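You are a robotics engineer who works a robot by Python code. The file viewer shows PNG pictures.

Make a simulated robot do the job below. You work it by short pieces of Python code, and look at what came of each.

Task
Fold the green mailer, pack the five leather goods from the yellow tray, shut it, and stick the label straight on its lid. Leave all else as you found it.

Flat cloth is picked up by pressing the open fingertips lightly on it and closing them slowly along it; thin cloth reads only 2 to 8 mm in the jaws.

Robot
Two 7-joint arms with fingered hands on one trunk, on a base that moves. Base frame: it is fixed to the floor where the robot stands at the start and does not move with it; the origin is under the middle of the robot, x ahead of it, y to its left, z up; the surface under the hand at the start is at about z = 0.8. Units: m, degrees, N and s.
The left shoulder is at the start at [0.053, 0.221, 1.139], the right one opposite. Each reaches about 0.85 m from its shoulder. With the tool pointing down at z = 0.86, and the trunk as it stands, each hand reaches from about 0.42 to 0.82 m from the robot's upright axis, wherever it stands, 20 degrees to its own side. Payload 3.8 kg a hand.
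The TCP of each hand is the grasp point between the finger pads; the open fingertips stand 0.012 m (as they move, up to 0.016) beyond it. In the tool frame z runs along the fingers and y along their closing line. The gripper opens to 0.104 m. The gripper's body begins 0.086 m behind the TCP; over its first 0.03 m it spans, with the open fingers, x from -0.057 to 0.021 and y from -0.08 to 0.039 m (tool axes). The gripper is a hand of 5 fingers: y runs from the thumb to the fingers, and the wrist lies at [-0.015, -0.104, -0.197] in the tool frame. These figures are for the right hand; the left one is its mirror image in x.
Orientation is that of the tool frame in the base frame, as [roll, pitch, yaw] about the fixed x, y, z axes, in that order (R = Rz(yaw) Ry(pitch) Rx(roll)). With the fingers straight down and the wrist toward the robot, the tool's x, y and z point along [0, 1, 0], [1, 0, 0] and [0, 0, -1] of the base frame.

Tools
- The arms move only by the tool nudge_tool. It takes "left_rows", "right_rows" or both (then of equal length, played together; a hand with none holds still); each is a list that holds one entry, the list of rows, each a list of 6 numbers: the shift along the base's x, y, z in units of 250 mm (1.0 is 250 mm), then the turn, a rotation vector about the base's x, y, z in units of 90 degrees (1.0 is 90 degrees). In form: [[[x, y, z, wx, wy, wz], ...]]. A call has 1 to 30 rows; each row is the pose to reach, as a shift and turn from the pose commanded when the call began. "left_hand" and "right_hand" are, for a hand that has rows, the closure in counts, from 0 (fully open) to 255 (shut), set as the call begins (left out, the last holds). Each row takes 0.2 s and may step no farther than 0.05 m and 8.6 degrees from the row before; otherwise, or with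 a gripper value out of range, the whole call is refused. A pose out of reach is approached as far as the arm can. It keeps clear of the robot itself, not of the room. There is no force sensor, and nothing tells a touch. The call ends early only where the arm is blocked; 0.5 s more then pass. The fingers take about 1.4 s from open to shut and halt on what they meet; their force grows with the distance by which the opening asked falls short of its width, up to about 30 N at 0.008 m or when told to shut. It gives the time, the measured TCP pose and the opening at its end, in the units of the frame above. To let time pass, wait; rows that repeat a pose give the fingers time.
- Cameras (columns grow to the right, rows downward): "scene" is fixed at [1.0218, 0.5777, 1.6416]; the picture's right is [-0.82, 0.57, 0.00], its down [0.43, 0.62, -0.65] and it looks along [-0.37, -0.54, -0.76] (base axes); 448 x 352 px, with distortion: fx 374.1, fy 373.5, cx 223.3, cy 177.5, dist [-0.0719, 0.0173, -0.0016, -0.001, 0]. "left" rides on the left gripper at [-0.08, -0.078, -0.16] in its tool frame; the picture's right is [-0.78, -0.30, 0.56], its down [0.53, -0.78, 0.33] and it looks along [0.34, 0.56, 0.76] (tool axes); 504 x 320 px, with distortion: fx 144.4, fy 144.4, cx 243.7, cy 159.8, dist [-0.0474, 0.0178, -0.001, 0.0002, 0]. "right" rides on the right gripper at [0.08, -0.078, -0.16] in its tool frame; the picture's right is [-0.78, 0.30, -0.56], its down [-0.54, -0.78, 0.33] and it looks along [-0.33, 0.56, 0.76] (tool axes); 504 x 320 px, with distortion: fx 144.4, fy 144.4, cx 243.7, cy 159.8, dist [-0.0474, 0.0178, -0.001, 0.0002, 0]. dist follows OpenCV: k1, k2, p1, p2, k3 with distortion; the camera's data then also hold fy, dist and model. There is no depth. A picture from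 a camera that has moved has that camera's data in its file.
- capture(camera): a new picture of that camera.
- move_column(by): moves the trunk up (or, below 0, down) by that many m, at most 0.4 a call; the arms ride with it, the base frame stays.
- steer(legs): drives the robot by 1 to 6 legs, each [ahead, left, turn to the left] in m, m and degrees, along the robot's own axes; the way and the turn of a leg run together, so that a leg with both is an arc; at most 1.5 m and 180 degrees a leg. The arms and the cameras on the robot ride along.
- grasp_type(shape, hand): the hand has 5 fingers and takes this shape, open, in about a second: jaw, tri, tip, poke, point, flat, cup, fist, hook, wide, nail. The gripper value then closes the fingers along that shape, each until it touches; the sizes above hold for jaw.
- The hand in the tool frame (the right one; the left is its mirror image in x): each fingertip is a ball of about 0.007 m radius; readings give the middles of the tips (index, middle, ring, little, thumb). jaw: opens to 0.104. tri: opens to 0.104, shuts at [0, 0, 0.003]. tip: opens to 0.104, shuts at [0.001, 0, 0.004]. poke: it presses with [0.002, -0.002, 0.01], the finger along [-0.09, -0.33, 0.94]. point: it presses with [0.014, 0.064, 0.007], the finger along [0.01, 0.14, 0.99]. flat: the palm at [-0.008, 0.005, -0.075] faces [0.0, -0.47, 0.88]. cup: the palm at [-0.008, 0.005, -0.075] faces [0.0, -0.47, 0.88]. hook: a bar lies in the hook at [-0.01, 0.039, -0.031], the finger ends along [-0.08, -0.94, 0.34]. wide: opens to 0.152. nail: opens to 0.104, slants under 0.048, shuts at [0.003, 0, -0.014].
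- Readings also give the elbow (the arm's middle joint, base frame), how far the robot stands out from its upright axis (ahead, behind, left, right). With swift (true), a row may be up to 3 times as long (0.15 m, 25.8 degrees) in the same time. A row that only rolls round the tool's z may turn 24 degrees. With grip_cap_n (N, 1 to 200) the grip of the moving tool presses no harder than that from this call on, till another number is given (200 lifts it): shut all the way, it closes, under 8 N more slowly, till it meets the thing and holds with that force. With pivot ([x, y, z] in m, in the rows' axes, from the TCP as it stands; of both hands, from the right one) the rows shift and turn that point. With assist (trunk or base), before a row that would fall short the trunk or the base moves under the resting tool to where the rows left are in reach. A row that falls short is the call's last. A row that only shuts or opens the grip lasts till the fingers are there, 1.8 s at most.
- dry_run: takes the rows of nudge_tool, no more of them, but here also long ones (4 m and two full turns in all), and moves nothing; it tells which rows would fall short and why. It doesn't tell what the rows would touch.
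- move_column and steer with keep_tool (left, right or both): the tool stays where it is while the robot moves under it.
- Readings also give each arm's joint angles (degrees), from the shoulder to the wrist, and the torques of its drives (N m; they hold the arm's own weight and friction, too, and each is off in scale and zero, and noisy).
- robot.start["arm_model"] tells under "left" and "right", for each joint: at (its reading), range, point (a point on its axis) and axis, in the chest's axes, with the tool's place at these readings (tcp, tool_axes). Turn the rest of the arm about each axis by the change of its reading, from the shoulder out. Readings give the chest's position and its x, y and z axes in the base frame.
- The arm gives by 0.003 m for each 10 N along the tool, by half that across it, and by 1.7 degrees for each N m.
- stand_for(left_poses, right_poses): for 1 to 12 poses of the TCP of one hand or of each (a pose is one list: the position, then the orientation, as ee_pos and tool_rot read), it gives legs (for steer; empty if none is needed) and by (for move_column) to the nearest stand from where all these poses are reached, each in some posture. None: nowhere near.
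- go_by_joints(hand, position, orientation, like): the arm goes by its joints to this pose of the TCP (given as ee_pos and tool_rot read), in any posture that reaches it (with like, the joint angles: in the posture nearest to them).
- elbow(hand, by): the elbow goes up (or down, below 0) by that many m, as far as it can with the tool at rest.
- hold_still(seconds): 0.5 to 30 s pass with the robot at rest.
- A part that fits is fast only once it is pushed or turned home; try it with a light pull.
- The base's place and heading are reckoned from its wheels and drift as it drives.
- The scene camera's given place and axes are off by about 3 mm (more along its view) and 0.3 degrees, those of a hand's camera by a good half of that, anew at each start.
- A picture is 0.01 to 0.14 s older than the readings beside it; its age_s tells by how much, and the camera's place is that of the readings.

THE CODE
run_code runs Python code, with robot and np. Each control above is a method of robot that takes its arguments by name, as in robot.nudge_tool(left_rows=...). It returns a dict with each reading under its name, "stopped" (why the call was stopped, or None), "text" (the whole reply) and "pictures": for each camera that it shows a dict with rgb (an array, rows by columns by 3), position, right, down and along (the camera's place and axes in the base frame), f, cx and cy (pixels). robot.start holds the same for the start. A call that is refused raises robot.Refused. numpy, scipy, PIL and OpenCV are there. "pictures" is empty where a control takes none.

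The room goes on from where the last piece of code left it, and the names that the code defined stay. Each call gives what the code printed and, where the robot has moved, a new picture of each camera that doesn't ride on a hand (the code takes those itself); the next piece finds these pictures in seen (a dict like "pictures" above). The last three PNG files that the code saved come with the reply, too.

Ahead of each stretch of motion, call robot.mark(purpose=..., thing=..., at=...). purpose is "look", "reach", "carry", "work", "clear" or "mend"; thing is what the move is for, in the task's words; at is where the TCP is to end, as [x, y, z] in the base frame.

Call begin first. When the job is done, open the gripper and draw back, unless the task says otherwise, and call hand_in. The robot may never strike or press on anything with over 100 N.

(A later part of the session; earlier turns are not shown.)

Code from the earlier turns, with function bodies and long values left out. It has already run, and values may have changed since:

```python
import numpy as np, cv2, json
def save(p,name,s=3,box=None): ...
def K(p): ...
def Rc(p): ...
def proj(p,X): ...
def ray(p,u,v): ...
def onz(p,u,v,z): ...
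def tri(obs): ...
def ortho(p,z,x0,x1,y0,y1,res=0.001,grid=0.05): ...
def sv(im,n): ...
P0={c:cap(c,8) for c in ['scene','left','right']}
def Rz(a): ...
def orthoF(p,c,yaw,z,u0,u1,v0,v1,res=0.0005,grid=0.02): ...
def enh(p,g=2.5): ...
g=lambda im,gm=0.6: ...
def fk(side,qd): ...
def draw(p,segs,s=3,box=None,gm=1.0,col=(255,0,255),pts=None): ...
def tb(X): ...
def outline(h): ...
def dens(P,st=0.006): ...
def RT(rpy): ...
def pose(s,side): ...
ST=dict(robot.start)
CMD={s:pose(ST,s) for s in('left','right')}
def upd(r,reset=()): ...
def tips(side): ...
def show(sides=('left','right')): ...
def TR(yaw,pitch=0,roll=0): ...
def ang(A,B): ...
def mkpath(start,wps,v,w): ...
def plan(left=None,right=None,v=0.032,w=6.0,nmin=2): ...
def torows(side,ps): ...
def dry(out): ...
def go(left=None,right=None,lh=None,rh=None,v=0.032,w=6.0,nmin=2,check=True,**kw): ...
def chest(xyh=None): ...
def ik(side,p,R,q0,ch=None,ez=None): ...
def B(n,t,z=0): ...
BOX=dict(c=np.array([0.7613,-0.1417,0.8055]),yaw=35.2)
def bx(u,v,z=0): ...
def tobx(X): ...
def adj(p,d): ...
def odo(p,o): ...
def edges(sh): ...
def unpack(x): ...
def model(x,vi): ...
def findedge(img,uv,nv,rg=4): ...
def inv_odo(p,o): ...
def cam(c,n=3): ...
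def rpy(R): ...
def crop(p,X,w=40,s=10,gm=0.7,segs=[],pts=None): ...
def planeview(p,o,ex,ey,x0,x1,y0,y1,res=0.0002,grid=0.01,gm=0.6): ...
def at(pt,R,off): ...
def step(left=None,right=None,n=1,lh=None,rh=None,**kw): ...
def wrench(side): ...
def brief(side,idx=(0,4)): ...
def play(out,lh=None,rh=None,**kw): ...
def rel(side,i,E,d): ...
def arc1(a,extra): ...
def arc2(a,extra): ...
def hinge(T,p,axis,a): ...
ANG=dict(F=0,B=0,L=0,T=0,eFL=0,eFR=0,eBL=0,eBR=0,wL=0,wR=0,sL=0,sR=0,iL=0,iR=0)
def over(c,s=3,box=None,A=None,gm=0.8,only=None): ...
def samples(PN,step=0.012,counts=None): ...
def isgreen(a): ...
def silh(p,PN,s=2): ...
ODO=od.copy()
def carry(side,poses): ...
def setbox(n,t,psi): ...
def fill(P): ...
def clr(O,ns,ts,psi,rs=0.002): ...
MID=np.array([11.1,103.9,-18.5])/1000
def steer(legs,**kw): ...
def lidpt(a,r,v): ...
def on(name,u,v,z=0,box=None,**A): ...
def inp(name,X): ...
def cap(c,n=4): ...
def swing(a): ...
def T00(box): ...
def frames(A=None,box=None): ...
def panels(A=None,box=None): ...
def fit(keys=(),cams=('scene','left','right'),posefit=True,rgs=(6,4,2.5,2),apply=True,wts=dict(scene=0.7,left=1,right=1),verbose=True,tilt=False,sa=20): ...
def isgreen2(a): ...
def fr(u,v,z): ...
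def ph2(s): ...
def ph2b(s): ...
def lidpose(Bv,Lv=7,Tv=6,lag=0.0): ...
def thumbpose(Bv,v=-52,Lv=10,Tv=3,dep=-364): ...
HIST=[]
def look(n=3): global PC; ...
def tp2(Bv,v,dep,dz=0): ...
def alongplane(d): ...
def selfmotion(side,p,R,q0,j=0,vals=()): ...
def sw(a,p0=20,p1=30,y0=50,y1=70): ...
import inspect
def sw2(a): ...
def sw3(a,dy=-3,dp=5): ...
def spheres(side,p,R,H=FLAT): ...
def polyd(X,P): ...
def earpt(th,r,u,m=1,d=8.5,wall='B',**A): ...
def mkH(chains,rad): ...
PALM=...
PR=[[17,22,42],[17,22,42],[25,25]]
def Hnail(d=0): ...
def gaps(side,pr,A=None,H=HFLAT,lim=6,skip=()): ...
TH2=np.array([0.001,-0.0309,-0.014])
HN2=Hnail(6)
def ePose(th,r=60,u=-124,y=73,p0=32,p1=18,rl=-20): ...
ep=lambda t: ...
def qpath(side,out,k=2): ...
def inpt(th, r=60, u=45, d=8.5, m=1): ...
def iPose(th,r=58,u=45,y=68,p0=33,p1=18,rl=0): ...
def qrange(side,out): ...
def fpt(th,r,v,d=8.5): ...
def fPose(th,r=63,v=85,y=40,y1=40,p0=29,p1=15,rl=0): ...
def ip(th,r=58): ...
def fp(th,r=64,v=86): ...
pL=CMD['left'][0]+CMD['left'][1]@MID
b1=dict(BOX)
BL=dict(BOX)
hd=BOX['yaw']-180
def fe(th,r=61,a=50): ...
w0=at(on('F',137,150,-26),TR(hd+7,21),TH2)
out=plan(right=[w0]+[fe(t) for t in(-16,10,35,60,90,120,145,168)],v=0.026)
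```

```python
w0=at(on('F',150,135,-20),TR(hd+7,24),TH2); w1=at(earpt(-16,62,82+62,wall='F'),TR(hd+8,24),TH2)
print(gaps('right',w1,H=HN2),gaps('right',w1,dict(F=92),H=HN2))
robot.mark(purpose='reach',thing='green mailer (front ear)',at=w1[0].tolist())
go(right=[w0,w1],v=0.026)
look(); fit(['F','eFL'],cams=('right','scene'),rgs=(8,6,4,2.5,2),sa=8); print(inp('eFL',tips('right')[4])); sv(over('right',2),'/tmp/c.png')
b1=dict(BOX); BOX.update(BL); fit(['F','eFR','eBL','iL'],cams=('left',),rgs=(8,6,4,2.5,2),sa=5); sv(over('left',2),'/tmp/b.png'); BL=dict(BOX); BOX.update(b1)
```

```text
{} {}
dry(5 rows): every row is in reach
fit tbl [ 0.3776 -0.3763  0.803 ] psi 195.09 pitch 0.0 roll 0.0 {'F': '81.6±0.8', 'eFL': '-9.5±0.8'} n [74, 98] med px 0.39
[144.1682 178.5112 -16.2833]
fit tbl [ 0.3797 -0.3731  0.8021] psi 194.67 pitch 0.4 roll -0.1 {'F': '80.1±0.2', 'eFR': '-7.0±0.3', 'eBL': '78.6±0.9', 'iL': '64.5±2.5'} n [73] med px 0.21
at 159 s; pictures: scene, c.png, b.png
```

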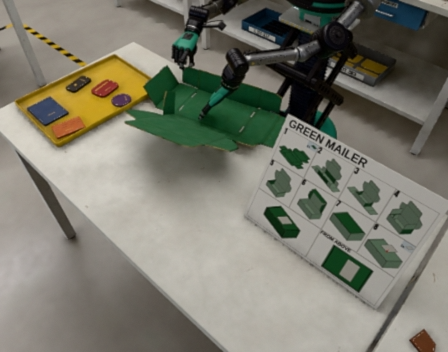

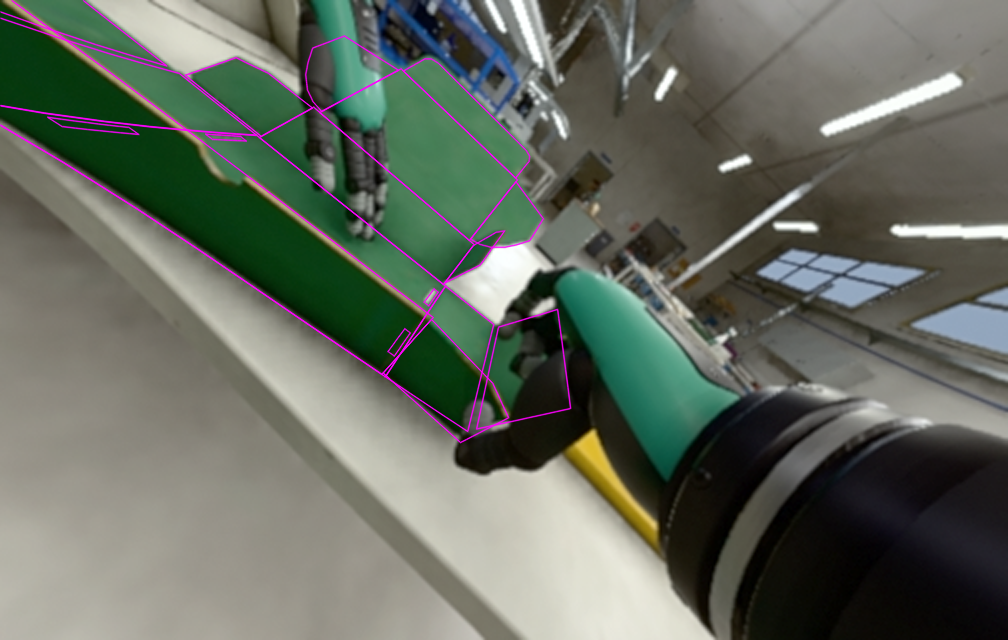

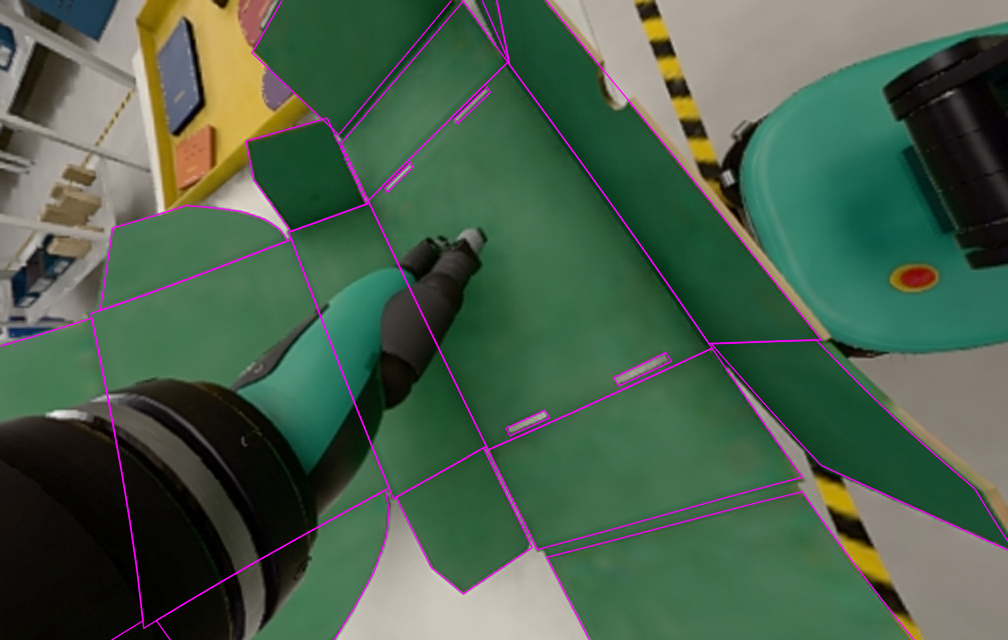

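```python
ANG['F']=80.5
def fe(th,r=61,a=52):
    f=np.clip(th/165,0,1); return at(earpt(th,r,82+a,wall='F'),TR(hd+8+70*f,22-17*f,0),TH2)
robot.mark(purpose='work',thing='green mailer (front ear)',at=fe(162)[0].tolist())
go(right=[fe(-5,a=56)]+[fe(t) for t in(20,45,70,95,120,142,162)],v=0.026)
look(); ANG['eFL']=160; sv(over('left',2),'/tmp/a.png'); brief('right')
go(right=[fe(140),fe(115),fe(90),fe(74,r=66,a=56),at(earpt(62,80,82+72,wall='F'),TR(hd+50,20),TH2)],v=0.03)
ANG['eFL']=72; look(); b1=dict(BOX); BOX.update(BL); fit(['F','eFL','eBL','iL'],cams=('left',),rgs=(8,6,4,2.5,2),sa=8); sv(over('left',2),'/tmp/b.png'); BL=dict(BOX); BOX.update(b1)
fit(['F','eFL'],cams=('right','scene'),rgs=(8,6,4,2.5,2),sa=8); sv(over('right',2),'/tmp/c.png')
```

```text
dry(14 rows): every row is in reach
right z 0.8483 err [-0.5  0.3  0.6] deg 0.4 F [ 4.  -2.7 24.1] tips [[0.9, 28.1, -12.5], [0.4, -30.5, -14.9]]
dry(10 rows): every row is in reach
fit tbl [ 0.3783 -0.3717  0.8021] psi 194.66 pitch 0.4 roll -0.1 {'F': '75.1±0.2', 'eFL': '72.0±8.0', 'eBL': '79.1±0.8', 'iL': '63.3±1.7'} n [68] med px 0.23
fit tbl [ 0.3786 -0.3772  0.803 ] psi 194.84 pitch 0.0 roll 0.0 {'F': '73.2±0.5', 'eFL': '84.1±1.5'} n [72, 90] med px 0.35
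at 165 s; pictures: scene, a.png, b.png, c.png
```

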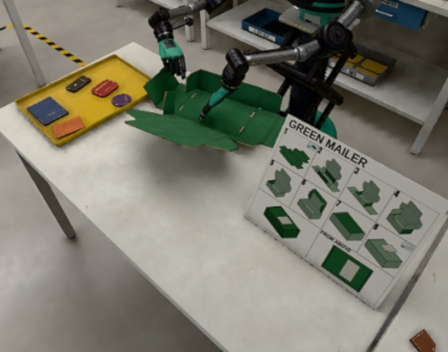

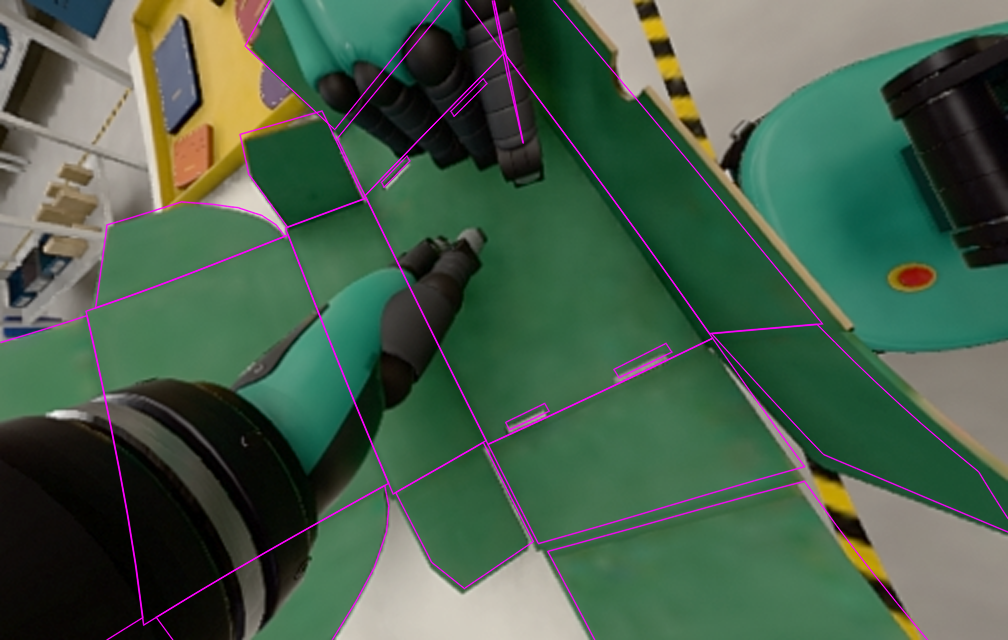

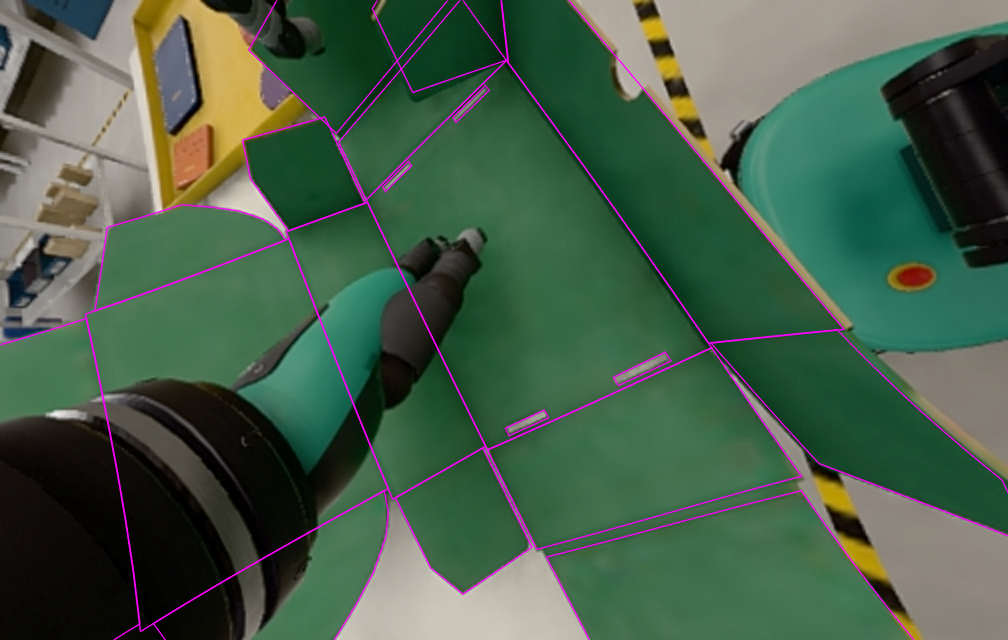

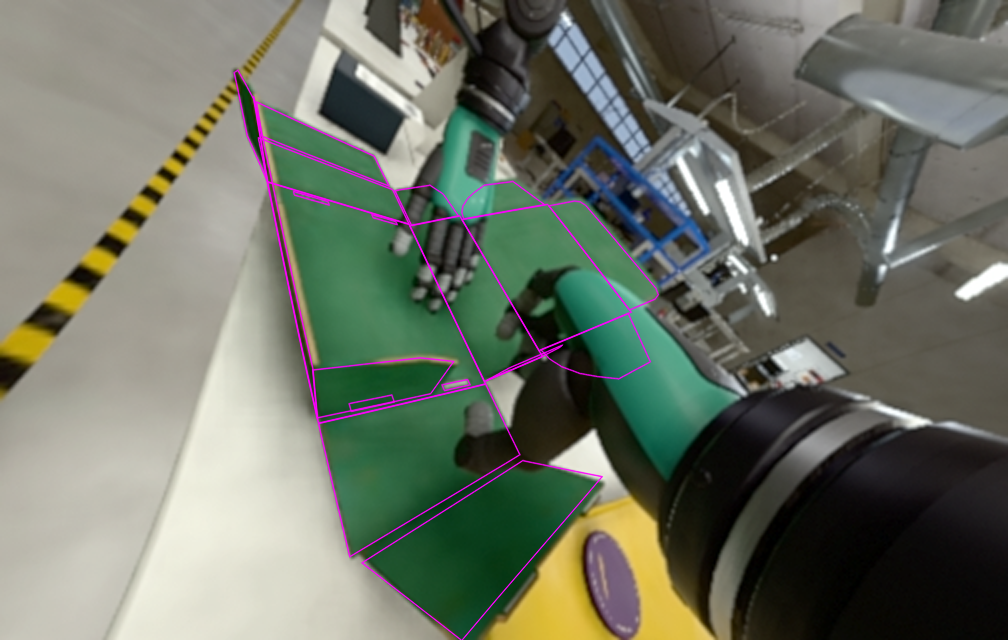

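```python
ANG.update(F=75,eFL=84,eBL=79,iL=63); hd=BOX['yaw']-180; U=Rz(BOX['yaw'])[:,0]; V=Rz(BOX['yaw'])[:,1]
def Hjaw(gap):
    y=gap/2+7.3; k=gap/104
    c=[[(8,25,-75),(7,30+16*k,-42),(6,y+11*(1-k)-2*k,-17),(6,y,3.5)],[(-10,25,-72),(-10,32+15*k,-40),(-11,y+12*(1-k)-2*k,-16),(-11,y,4)],[(-28,22,-73),(-28,30+16*k,-43),(-28,y+11*(1-k)-2*k,-19),(-28,y,0)],[(-44,15,-78),(-43,24+18*k,-52),(-43,y+9*(1-k)-8*k,-33),(-43,y,-12-7*k)],[(10,-22,-100),(4,-32-16*k,-55),(1,-y-12*(1-k)+2*k,-22),(0,-y,2.5)]]
    return mkH(c+PALM,[[10,9.5,8,7.2]]*4+[[14,12,9,7.2]]+PR)
def gI(s,i,r=38,u=45,m=1,back=0):
    k='L' if m>0 else 'R'
    return on('i'+k,u,m*(207.5+r+back),0,**{'s'+k:s,'i'+k:i}),TR(hd+90*m,90-s-i)
print(gaps('right',gI(0,63,back=75),H=Hjaw(104),lim=15)); print(gaps('right',gI(0,63,back=30),H=Hjaw(60),lim=15)); print(gaps('right',gI(0,63),H=Hjaw(35),lim=15))
SI=[(0,63),(15,58),(35,52),(55,46),(75,42),(97,38)]
for s,i in SI: print(s,i,gaps('right',gI(s,i),dict(sL=s,iL=i),H=Hjaw(2),lim=10,skip=('iL',)))
out=plan(right=[gI(0,63,back=75)]+[gI(s,i) for s,i in SI],v=0.03); dry(out); print(qrange('right',out)); print(ST['right_joint angles'])
```

```text
{}
{}
{'tray': '13@t2.5'}
0 63 {}
15 58 {}
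35 52 {}
55 46 {}
75 42 {}
97 38 {}
dry(23 rows): right hand would fall short: row 5, 6, 7, 8, 9, 10, 11, 12, 13 (row 5: the arm is stretched; short by 0.013 m and 5.0 degrees; another posture of the arm reaches the last pose; with assist the robot looks for a place from which the rows are in reach)
min [  57.    6.  -61.   11.   53. -106. -114.] max [ 86.  28. -25.  64.  99. -72. -61.] step 24 err 42.0
[55.4, 27.2, -28.1, 67.6, 85.3, -67.7, -55.8]
at 165 s; pictures: scene
```

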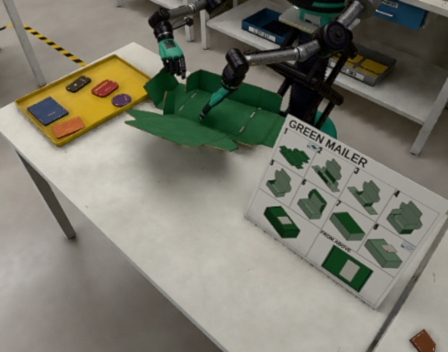

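```python
print(ST['robot x, y, heading'],ST['chest position'])
def chest_at(n,t,h):
    c,A=chest(); x,y,h0=ST['robot x, y, heading']; R=Rz(h-h0); return B(n,t,0)+R@(c-[x,y,0]),R@A
def seq(side,poses,q0,ch):
    Q=[];E=[];q=np.array(q0,float)
    for p_ in poses:
        q,e,pts=ik(side,*p_,q,ch=ch); Q.append(q);E.append(e)
    return np.array(Q),max(E)
TJ=np.array([0,-0.06,0.002])
rollR=[at(bx(10,171,29),TR(hd+90,55),TJ),at(bx(10,132,50),TR(hd+90,45),TJ),at(bx(10,132,40),TR(hd+90,20),TJ),(bx(10,120,40),TR(hd+90,0))]
rollL=[at(bx(10,-171,29),TR(hd-90,55),TJ),at(bx(10,-132,50),TR(hd-90,45),TJ),at(bx(10,-132,40),TR(hd-90,20),TJ),(bx(10,-120,40),TR(hd-90,0))]
for n_,t_,h_ in((-0.10,-0.46,13),(-0.06,-0.47,20),(-0.06,-0.49,28),(-0.10,-0.50,28)):
    ch=chest_at(n_,t_,h_); print(n_,t_,h_)
    for nm,sd,P_,q0 in(('pre','right',[gI(0,63,back=75)]+[gI(s,i) for s,i in SI],ST['right_joint angles']),('rollR','right',rollR,[60,50,-60,70,130,-60,-90]),('rollL','left',rollL,ST['left_joint angles']),('hold','left',[pose(ST,'left')],ST['left_joint angles'])):
        Q,e=seq(sd,P_,q0,ch); print('   ',nm,Q.min(0).round(0),Q.max(0).round(0),round(e,1))
```

```text
[-0.1408, -0.423, 13.4] [-0.1291, -0.4223, 1.1465]
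-0.1 -0.46 13
    pre [  46.    7.  -65.   70.   59. -115.  -85.] [ 75.  33. -23.  94. 107. -96. -36.] 0.0
    rollR [  58.   29.  -78.   56.  106.  -87. -100.] [ 78.  32. -55.  81. 147. -67. -64.] 0.0
    rollL [  14.    7.    3.   95.   59. -105.  -75.] [ 21.  21.  29. 112. 100. -98. -53.] 0.0
    hold [ 51.  36. -41.  96.  61. -95. -34.] [ 51.  36. -41.  96.  61. -95. -34.] 0.0
-0.06 -0.47 20
    pre [  28.   17.  -68.   91.   67. -115.  -81.] [ 75.  49. -14. 111. 116. -88. -23.] 0.0
    rollR [  46.   47.  -74.   79.  101.  -75. -101.] [ 73.  48. -51. 100. 153. -59. -54.] 0.0
    rollL [  11.   13.   -6.   97.   65. -101.  -76.] [ 21.  26.  19. 115. 106. -93. -51.] 0.0
    hold [ 53.  33. -46.  99.  62. -95. -33.] [ 53.  33. -46.  99.  62. -95. -33.] 0.0
-0.06 -0.49 28
    pre [  13.   24.  -67.   98.   69. -115.  -79.] [ 74.  52.   3. 118. 117. -85. -17.] 0.0
    rollR [  38.   56.  -70.   88.  100.  -69. -105.] [ 68.  58. -48. 106. 159. -53. -50.] 0.0
    rollL [  21.   10.  -13.   88.   63. -103.  -77.] [ 30.  21.  13. 107. 103. -97. -55.] 0.0
    hold [ 57.  24. -49.  91.  60. -96. -39.] [ 57.  24. -49.  91.  60. -96. -39.] 0.0
-0.1 -0.5 28
    pre [  24.   21.  -64.   89.   65. -115.  -79.] [ 74.  46.  -3. 108. 111. -90. -25.] 0.0
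    rollR [  44.   50.  -72.   77.  102.  -74. -102.] [ 72.  51. -48.  96. 155. -57. -54.] 0.0
    rollL [  29.   12.  -17.   77.   65. -101.  -80.] [ 37.  21.   9.  96. 103. -95. -58.] 0.0
    hold [ 62.  19. -49.  79.  60. -94. -45.] [ 62.  19. -49.  79.  60. -94. -45.] 0.0
at 165 s; pictures: none, as the robot has not moved
```

```python
robot.mark(purpose='reach',thing='green mailer (side wall)',at=gI(0,63)[0].tolist())
pL0=tips('left')[1].copy()
steer([[0.145,-0.072,0]],keep_tool='both')
print((tips('left')[1]-pL0)*1000); print(ST['left_joint angles'],ST['right_joint angles'])
look(); b1=dict(BOX); BOX.update(BL); fit(['F','eBL','iL'],cams=('left',),rgs=(8,6,4,2.5,2),sa=5); sv(over('left',2),'/tmp/b.png'); BL=dict(BOX); BOX.update(b1)
fit([],cams=('scene',),rgs=(8,6,4,2.5,2),apply=False)
fit(['F','eFL','iL'],cams=('right',),rgs=(8,6,4,2.5,2),sa=5); sv(over('right',2),'/tmp/c.png'); brief('left',(1,))
```

```text
steer None [0.0159, -0.4643, 12.9] []
[-0.5587  1.3137 -0.2022]
[50.6, 36.4, -42.1, 99.0, 61.5, -94.1, -31.2] [33.3, 37.9, -28.2, 110.6, 74.2, -59.6, -29.8]
fit tbl [ 0.379  -0.3689  0.8021] psi 194.84 pitch 0.4 roll -0.1 {'F': '74.8±0.2', 'eBL': '78.8±0.9', 'iL': '64.1±2.1'} n [67] med px 0.34
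fit tbl [ 0.3782 -0.3782  0.803 ] psi 194.61 pitch 0.0 roll 0.0 {} n [80] med px 0.28
fit tbl [ 0.3805 -0.3736  0.803 ] psi 195.02 pitch 0.0 roll 0.0 {'F': '73.2±0.5', 'eFL': '84.0±5.0', 'iL': '58.3±0.6'} n [76] med px 0.34
left z 0.8294 err [0. 0. 0.] deg 0.0 F [-5.4  4.7  8.1] tips [[10.3, 105.6, -19.4]]
at 169 s; pictures: scene, b.png, c.png
```

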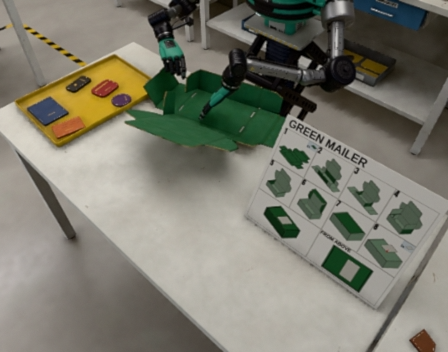

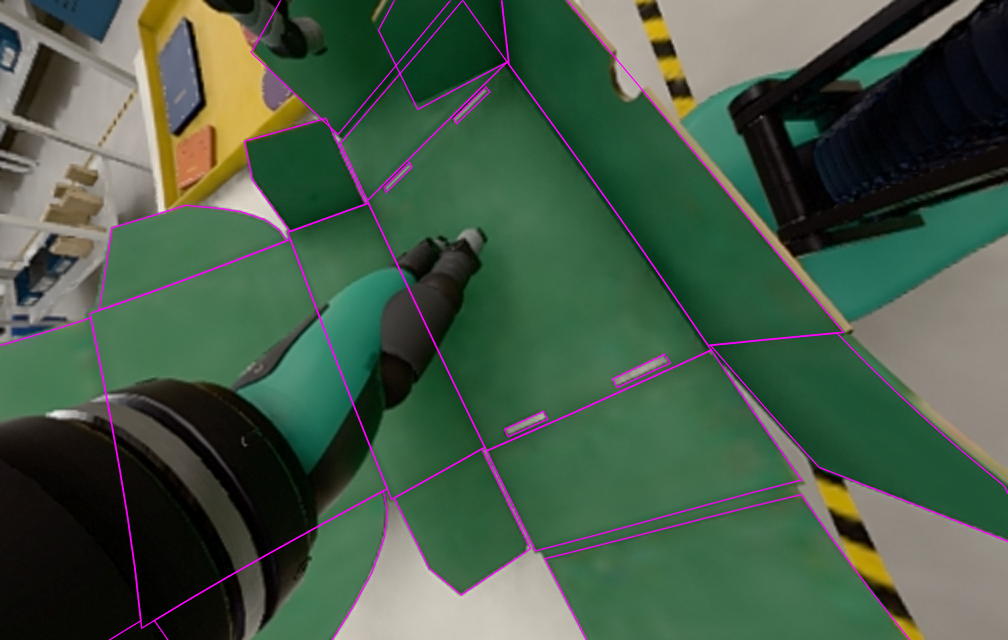

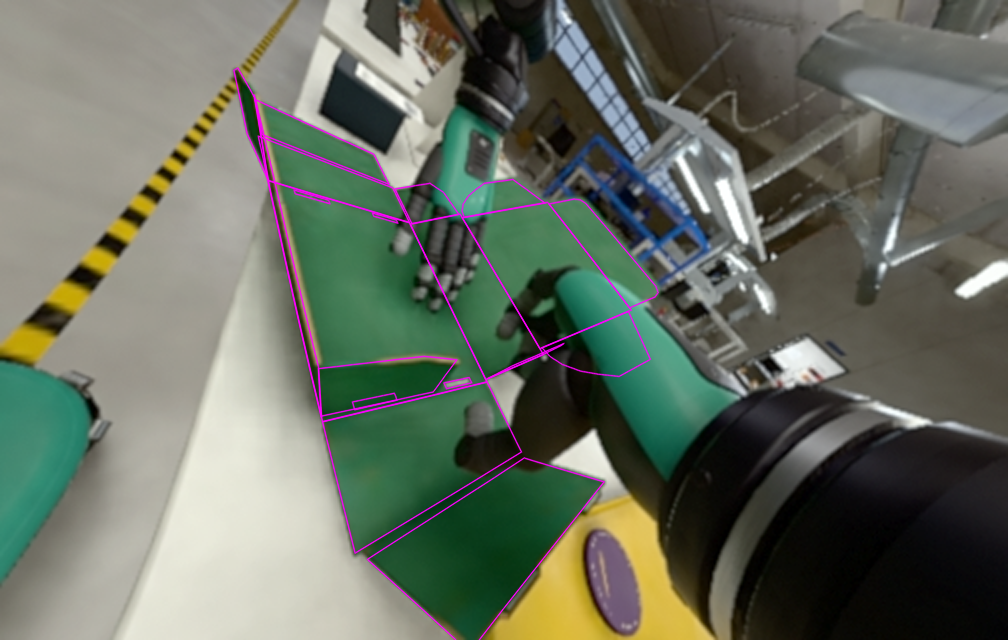

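```python
ODO=np.array(ODO)-np.r_[B(0.0015,0.007,0)[:2],0]
ANG.update(iL=60,F=74,eFL=83); hd=BOX['yaw']-180
pre=gI(0,60,back=78)
go(right=[(CMD['right'][0]+[0,0,0.035]+V*0.03,TR(hd+65,24)),pre],v=0.035)
upd(robot.grasp_type(shape='jaw',hand='right'))
go(right=[gI(0,60,back=40),gI(0,60,back=18)+(0.012,),gI(0,60,r=40)+(0.008,)],rh=170,v=0.012)
step(left=[0,0,-0.004])
look(); fit(['iL'],cams=('right',),rgs=(6,4,2.5,2),sa=5,apply=False); sv(over('right',2),'/tmp/c.png'); sv(over('left',2),'/tmp/b.png'); brief('left',(1,)); brief('right'); print([inp('iL',t_).round(1) for t_ in tips('right')])
```

```text
dry(8 rows): every row is in reach
dry(8 rows): every row is in reach
fit tbl [ 0.3813 -0.376   0.803 ] psi 194.99 pitch 0.0 roll 0.0 {'iL': '59.4±2.9'} n [86] med px 0.26
left z 0.8279 err [ 1.7 -0.7  2.5] deg 1.4 F [-1.   4.4 18.4] tips [[9.9, 106.2, -18.3]]
right z 0.8408 err [ 2.3 -0.7 -0.1] deg 0.2 F [ 5.1 -7.6 22.6] tips [[5.6, 23.8, 3.9], [0.2, -24.7, 3.2]]
[array([ 48.8, 244.4,  22.3]), array([ 32.4, 244.9,  22.7]), array([ 16.7, 247.1,  23.8]), array([  0.6, 260.3,  26.1]), array([ 43.5, 245. , -26.2])]
at 176 s; pictures: scene, c.png, b.png
```

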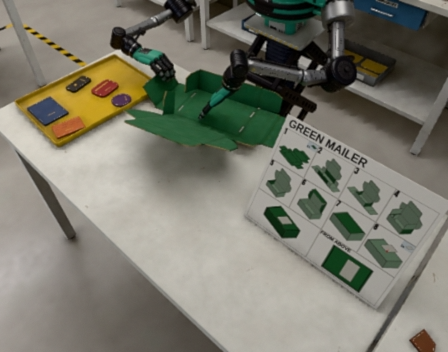

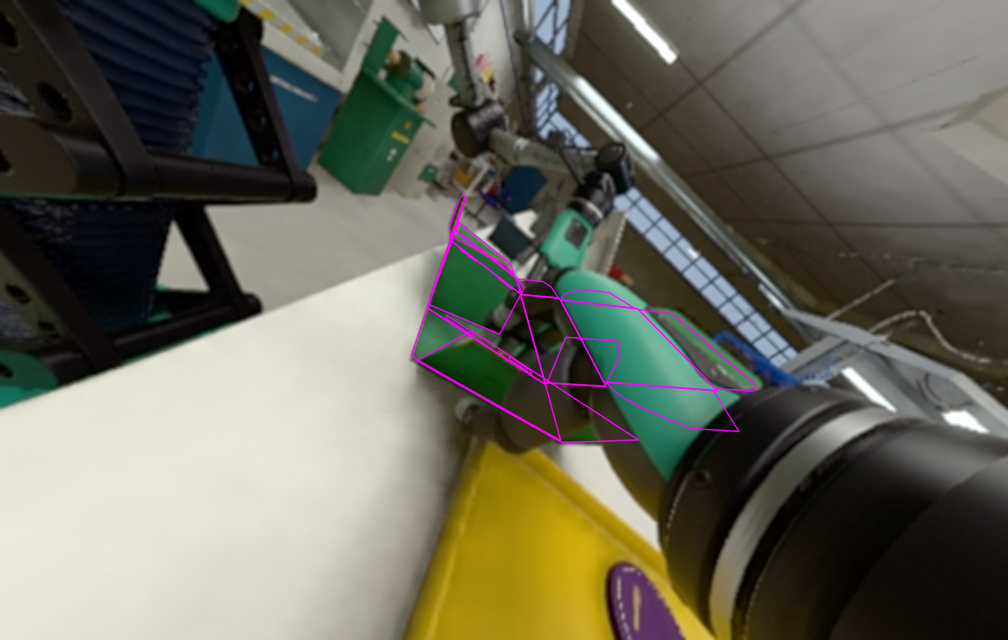

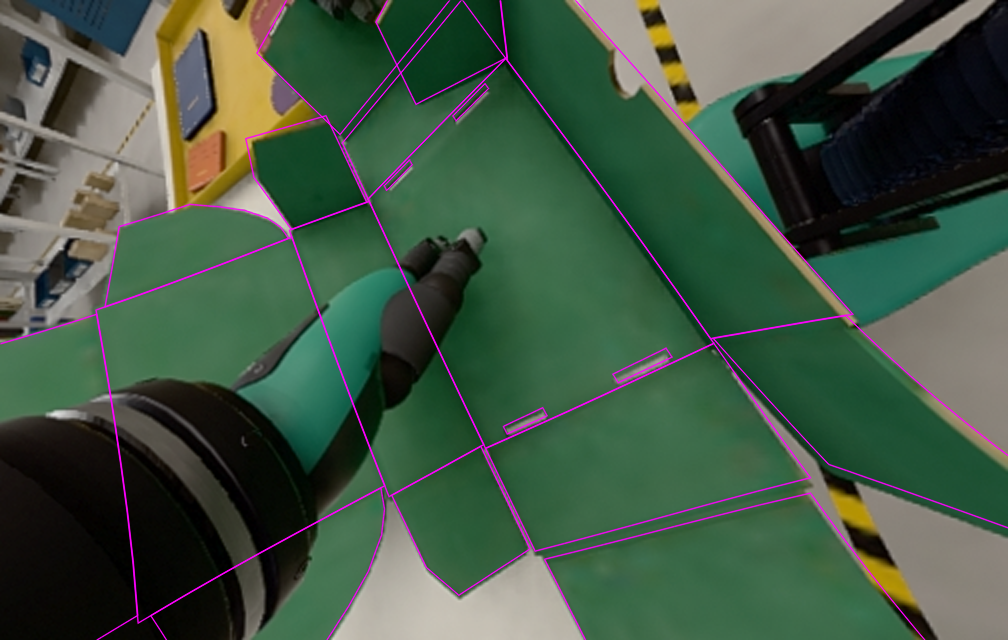

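```python
robot.mark(purpose='work',thing='green mailer (side wall)',at=gI(97,38,r=40)[0].tolist())
step(left=[0,0,-0.007],right=[0,0,0],n=4,rh=255,grip_cap_n=12)
print(ST['right_finger_gap']); brief('right'); brief('left',(1,))
SI=[(12,57),(30,52),(50,47),(72,43),(96,40)]
out=plan(right=[gI(s,i,r=40) for s,i in SI],v=0.02); ok=dry(out); print(qrange('right',out))
if ok:
    play(out); ANG.update(sL=96,iL=40,eFL=98,eBL=98)
    look(); sv(over('right',2),'/tmp/c.png'); b1=dict(BOX); BOX.update(BL); sv(over('left',2),'/tmp/b.png'); BOX.update(b1); sv(over('scene',4,box=(120,40,320,170)),'/tmp/a.png'); brief('left',(1,)); brief('right')
```

```text
0.0025
right z 0.8411 err [ 2.2 -0.7  0.2] deg 0.2 F [ 5.6 -6.9 21.8] tips [[6.2, 7.2, 4.2], [0.0, -10.8, 2.7]]
left z 0.8218 err [1.1 1.1 3.4] deg 1.8 F [-0.2  2.8 16.2] tips [[10.7, 108.8, -24.9]]
dry(14 rows): every row is in reach
min [  44.    9.  -67.   74.   61. -115.  -84.] max [ 76.  35. -25.  99. 105. -95. -34.] step 6 err 0.0
left z 0.8237 err [ 2.8 -2.   5.3] deg 2.9 F [-4.   6.9 13.5] tips [[10.5, 106.2, -19.6]]
right z 0.9117 err [ 2.8 -1.3 -1.5] deg 0.6 F [ 3.2  2.9 33.6] tips [[6.9, 4.2, 4.3], [0.1, -8.8, 2.9]]
at 181 s; pictures: scene, c.png, b.png, a.png
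```

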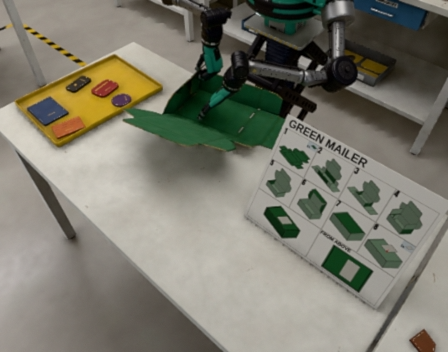

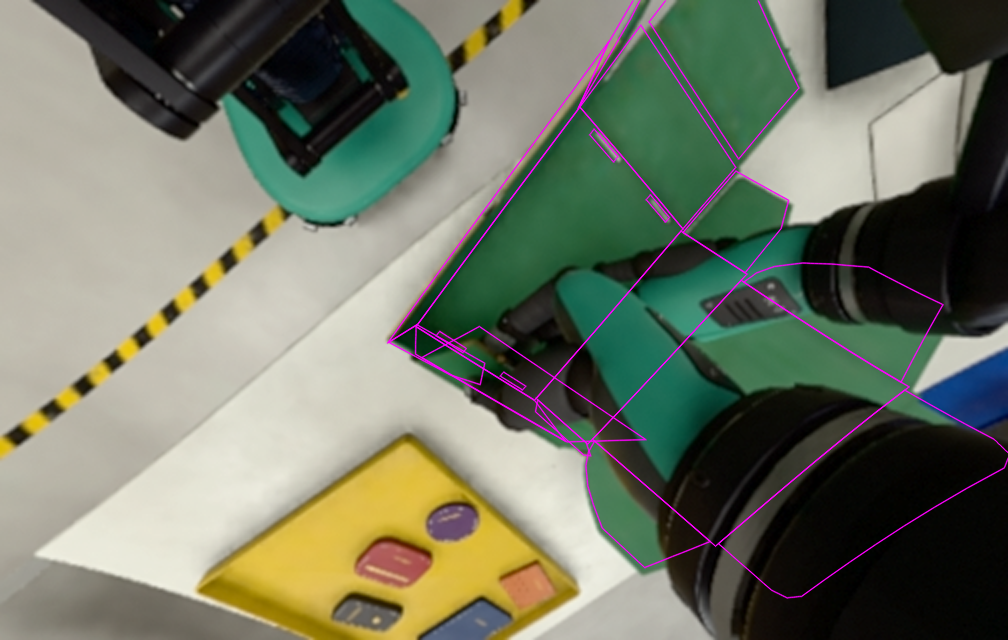

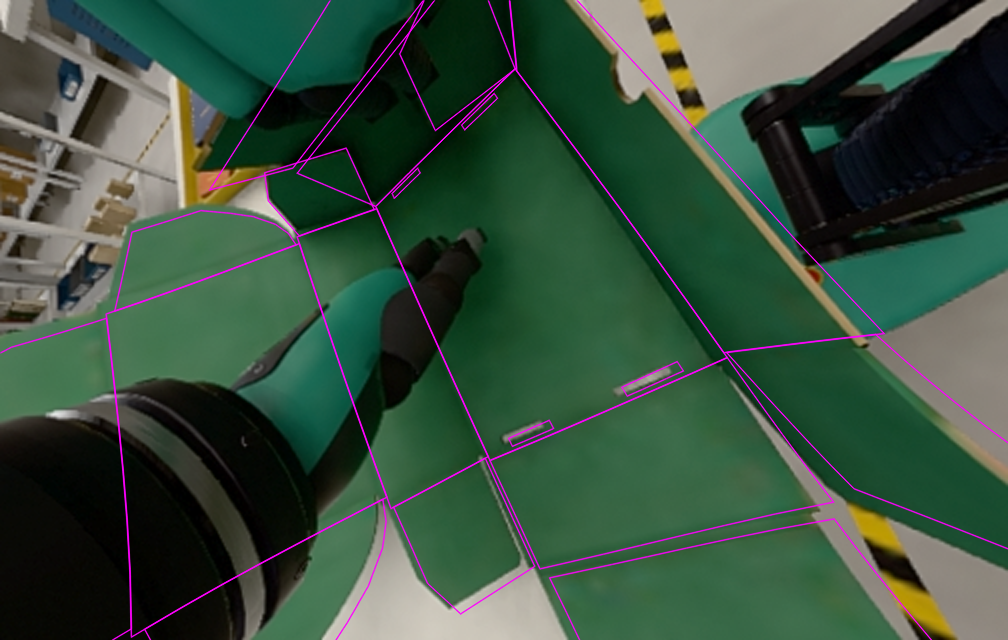

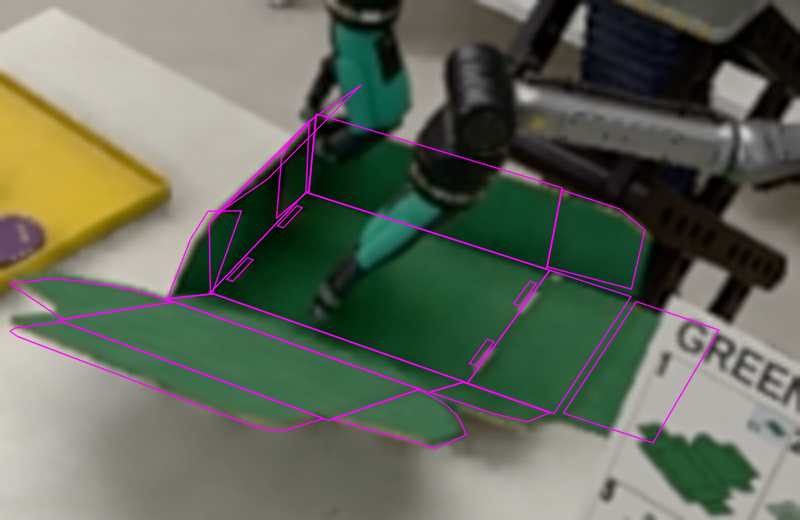

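```python
upd(robot.hold_still(seconds=1.0))
go(right=[gI(74,46,r=40),gI(48,56,r=40)],v=0.022)
robot.mark(purpose='clear',thing='green mailer (side wall)',at=gI(44,58,back=62)[0].tolist())
step(right=[0,0,0],n=2,rh=130)
go(right=[gI(44,58,r=40,back=25),gI(44,58,r=40,back=62)],v=0.02)
ANG.update(sL=38,iL=58,eFL=86,eBL=82); look()
fit(['sL','iL','F','B'],cams=('right','scene'),rgs=(10,8,6,4,2.5,2),sa=10); sv(over('right',2),'/tmp/c.png'); sv(over('scene',4,box=(120,40,320,170)),'/tmp/a.png')
b1=dict(BOX); BOX.update(BL); fit(['sL','iL','F','B','eBL','eBR','eFR'],cams=('left',),rgs=(8,6,4,2.5,2),sa=5,apply=False,tilt=True); sv(over('left',2),'/tmp/b.png'); BOX.update(b1)
```

```text
dry(7 rows): every row is in reach
dry(4 rows): every row is in reach
fit tbl [ 0.3822 -0.3717  0.803 ] psi 193.82 pitch 0.0 roll 0.0 {'sL': '42.1±0.7', 'iL': '56.7±0.8', 'F': '74.9±0.4', 'B': '34.0±0.1'} n [91, 82] med px 0.28
fit tbl [ 0.3806 -0.37    0.8005] psi 193.80 pitch 0.7 roll -0.4 {'sL': '47.9±2.5', 'iL': '50.5±2.8', 'F': '74.9±0.5', 'B': '33.8±0.8', 'eBL': '93.0±0.8', 'eBR': '-1.0±1.3', 'eFR': '-6.0±0.4'} n [69] med px 0.15
at 187 s; pictures: scene, c.png, a.png, b.png
```

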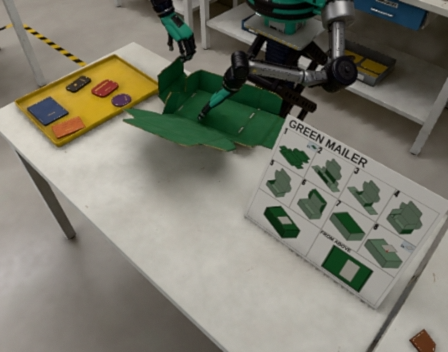

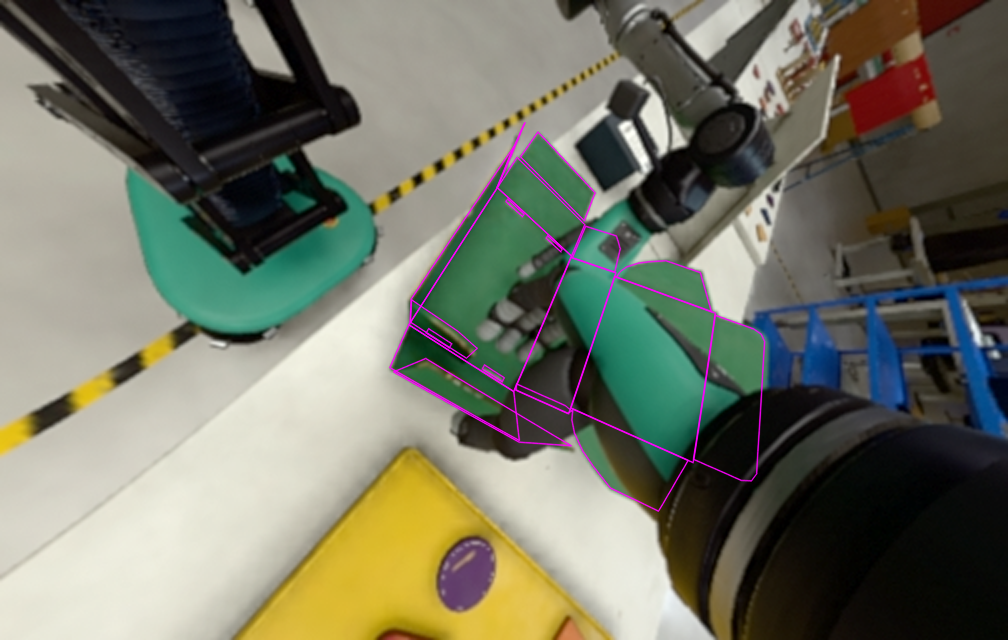

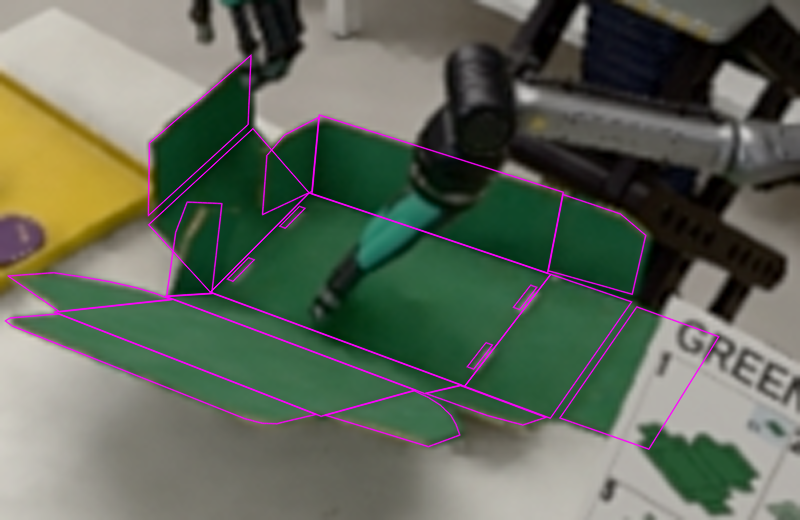

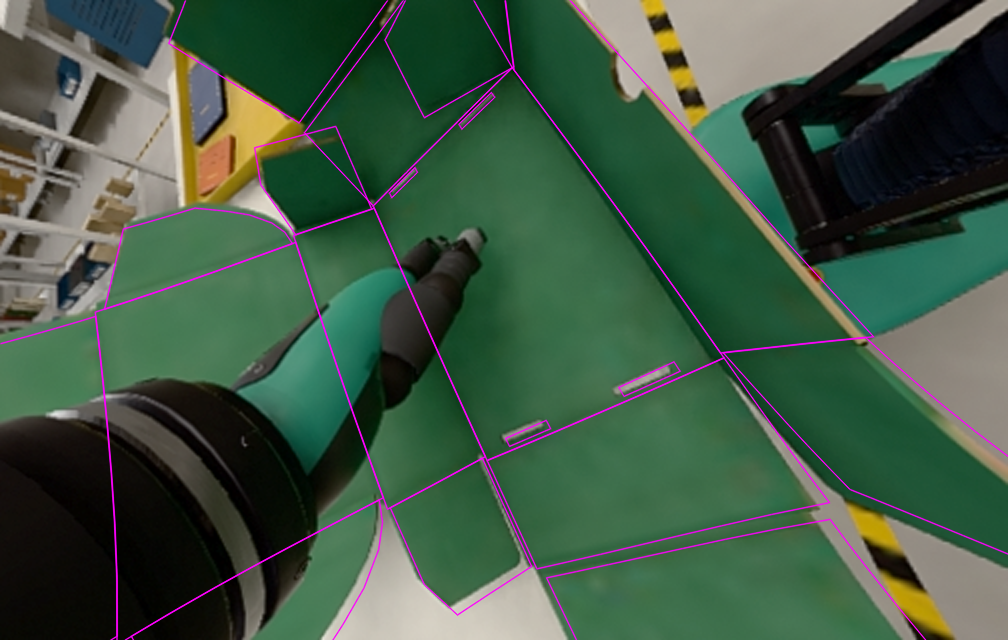

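```python
ANG.update(eBL=93,eFL=89)
def boxw(n0,n1,t0,t1,z0,z1):
    c=lambda z:[B(n0,t0,z),B(n1,t0,z),B(n1,t1,z),B(n0,t1,z),B(n0,t0,z)]
    return [c(z0),c(z1)]+[[a,b] for a,b in zip(c(z0),c(z1))]
D=boxw(0.315,0.405,-0.054,0.08,0.8013,0.875)
ims=[crop(HIST[i][1]['right'],B(0.38,0,0.85),w=45,s=7,gm=0.7,segs=D) for i in(-1,-5,-9)]
sv(np.hstack(ims),'/tmp/a.png')
sv(crop(P0['left'] if 'left' in P0 else P0['pictures']['left'],B(0.4,0.02,0.875),w=70,s=7,gm=1.0,segs=D),'/tmp/b.png')
```

```text
at 187 s; pictures: a.png, b.png
```

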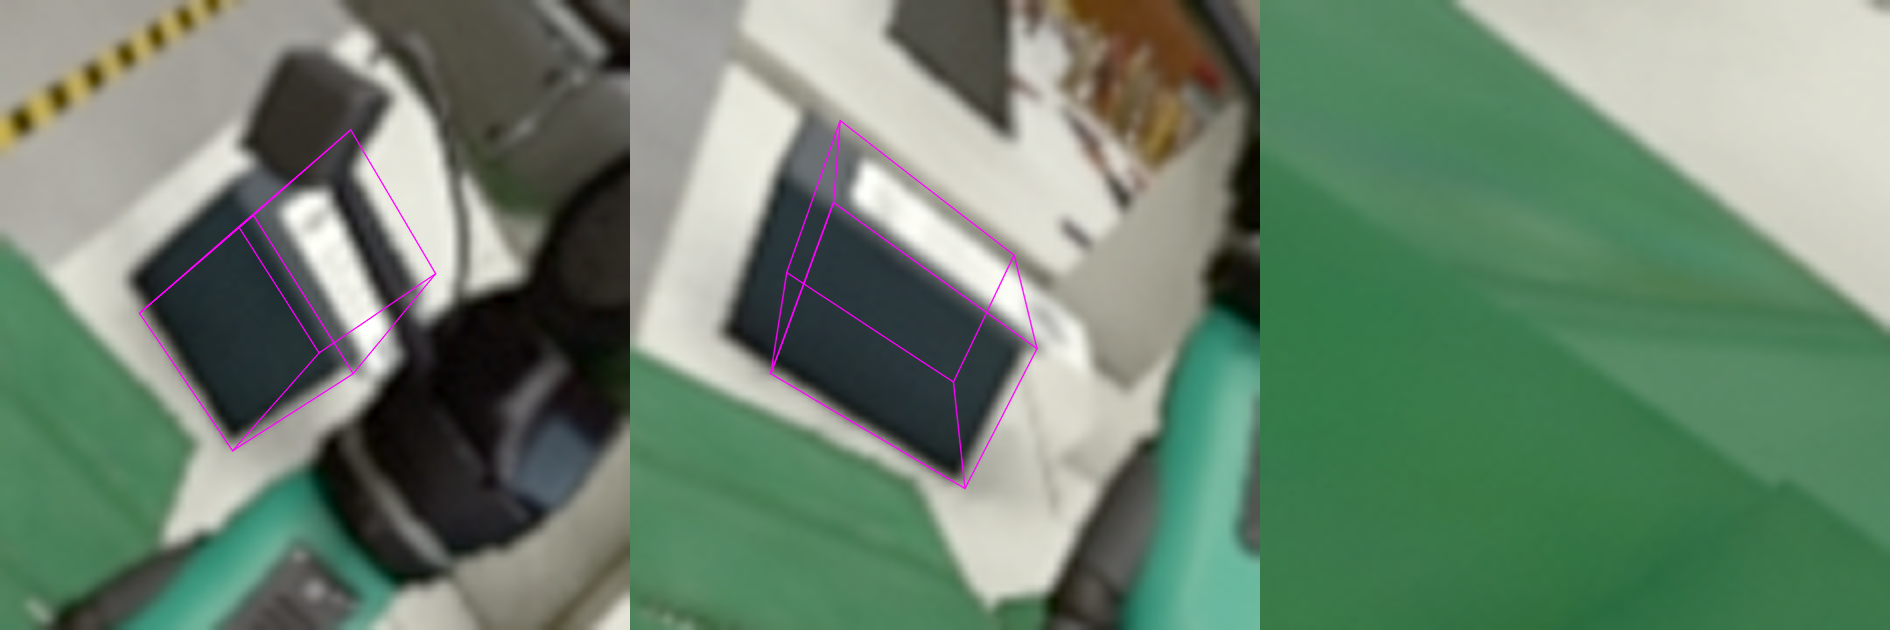

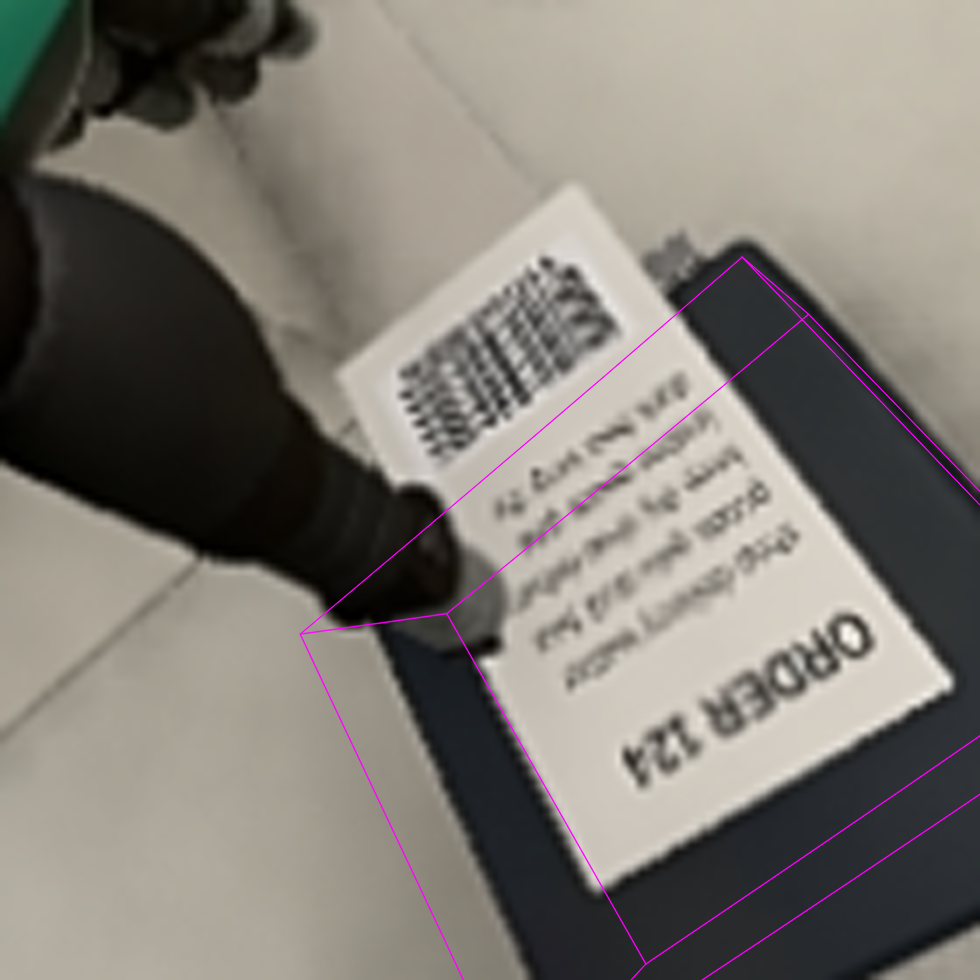

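```python
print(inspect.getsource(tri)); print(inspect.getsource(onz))
def cuv(p,X,w,s,xy):
    c=proj(p,np.array(X)); H,W=p['rgb'].shape[:2]; x=int(np.clip(c[0],w,W-w)); y=int(np.clip(c[1],w,H-w))
    return ((np.array(xy,float)+0.5)/s-0.5)+[x-w,y-w]
p1=HIST[-1][1]['right'];p2=HIST[-5][1]['right'];p0=P0['left'] if 'left' in P0 else P0['pictures']['left']
c1=lambda xy:cuv(p1,B(0.38,0,0.85),45,7,xy); c2=lambda xy:cuv(p2,B(0.38,0,0.85),45,7,(xy[0]-630,xy[1])); c0=lambda xy:cuv(p0,B(0.4,0.02,0.875),70,7,xy)
for nm,a,b in(('bn',(129,279),(724,333)),('bf',(232,438),(961,476))): print(nm,tb(onz(p1,c1(a),0.8013)),tb(onz(p2,c2(b),0.8013)))
def tri2(obs):
    A=np.zeros((3,3));b=np.zeros(3)
    for p,uv in obs:
        d=onz(p,uv,0.0)-p['position']; d/=np.linalg.norm(d); M=np.eye(3)-np.outer(d,d); A+=M; b+=M@p['position']
    X=np.linalg.solve(A,b); return X,[float(np.linalg.norm(proj(p,X)-uv).round(1)) for p,uv in obs]
for nm,o in(('tn',[(p1,c1((236,185))),(p2,c2((783,172)))]),('tf',[(p1,c1((340,362))),(p2,c2((1026,342)))]),('lab near right',[(p1,c1((280,210))),(p2,c2((853,205))),(p0,c0((958,686)))]),('lab far right',[(p2,c2((1083,372))),(p0,c0((574,180)))]),('lab near left',[(p2,c2((862,158))),(p0,c0((597,894)))])):
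    X,e=tri2(o); print(nm,tb(X),e)
for z in (0.865,0.875): print([tb(onz(p0,c0(xy),z)) for xy in((958,686),(574,180),(335,374),(597,894),(748,236))])
```

```text
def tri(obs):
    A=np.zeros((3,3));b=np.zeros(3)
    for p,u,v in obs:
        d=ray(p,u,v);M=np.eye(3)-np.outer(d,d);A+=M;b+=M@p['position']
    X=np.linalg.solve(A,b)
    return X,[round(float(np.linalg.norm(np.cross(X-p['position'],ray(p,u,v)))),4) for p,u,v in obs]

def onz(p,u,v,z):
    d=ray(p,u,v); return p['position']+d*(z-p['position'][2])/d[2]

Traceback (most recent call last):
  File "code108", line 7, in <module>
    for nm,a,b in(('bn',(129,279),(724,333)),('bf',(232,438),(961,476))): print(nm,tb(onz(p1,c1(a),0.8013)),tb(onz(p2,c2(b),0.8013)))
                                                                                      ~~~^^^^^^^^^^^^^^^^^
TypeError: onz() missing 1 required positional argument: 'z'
at 187 s; pictures: none, as the robot has not moved
```

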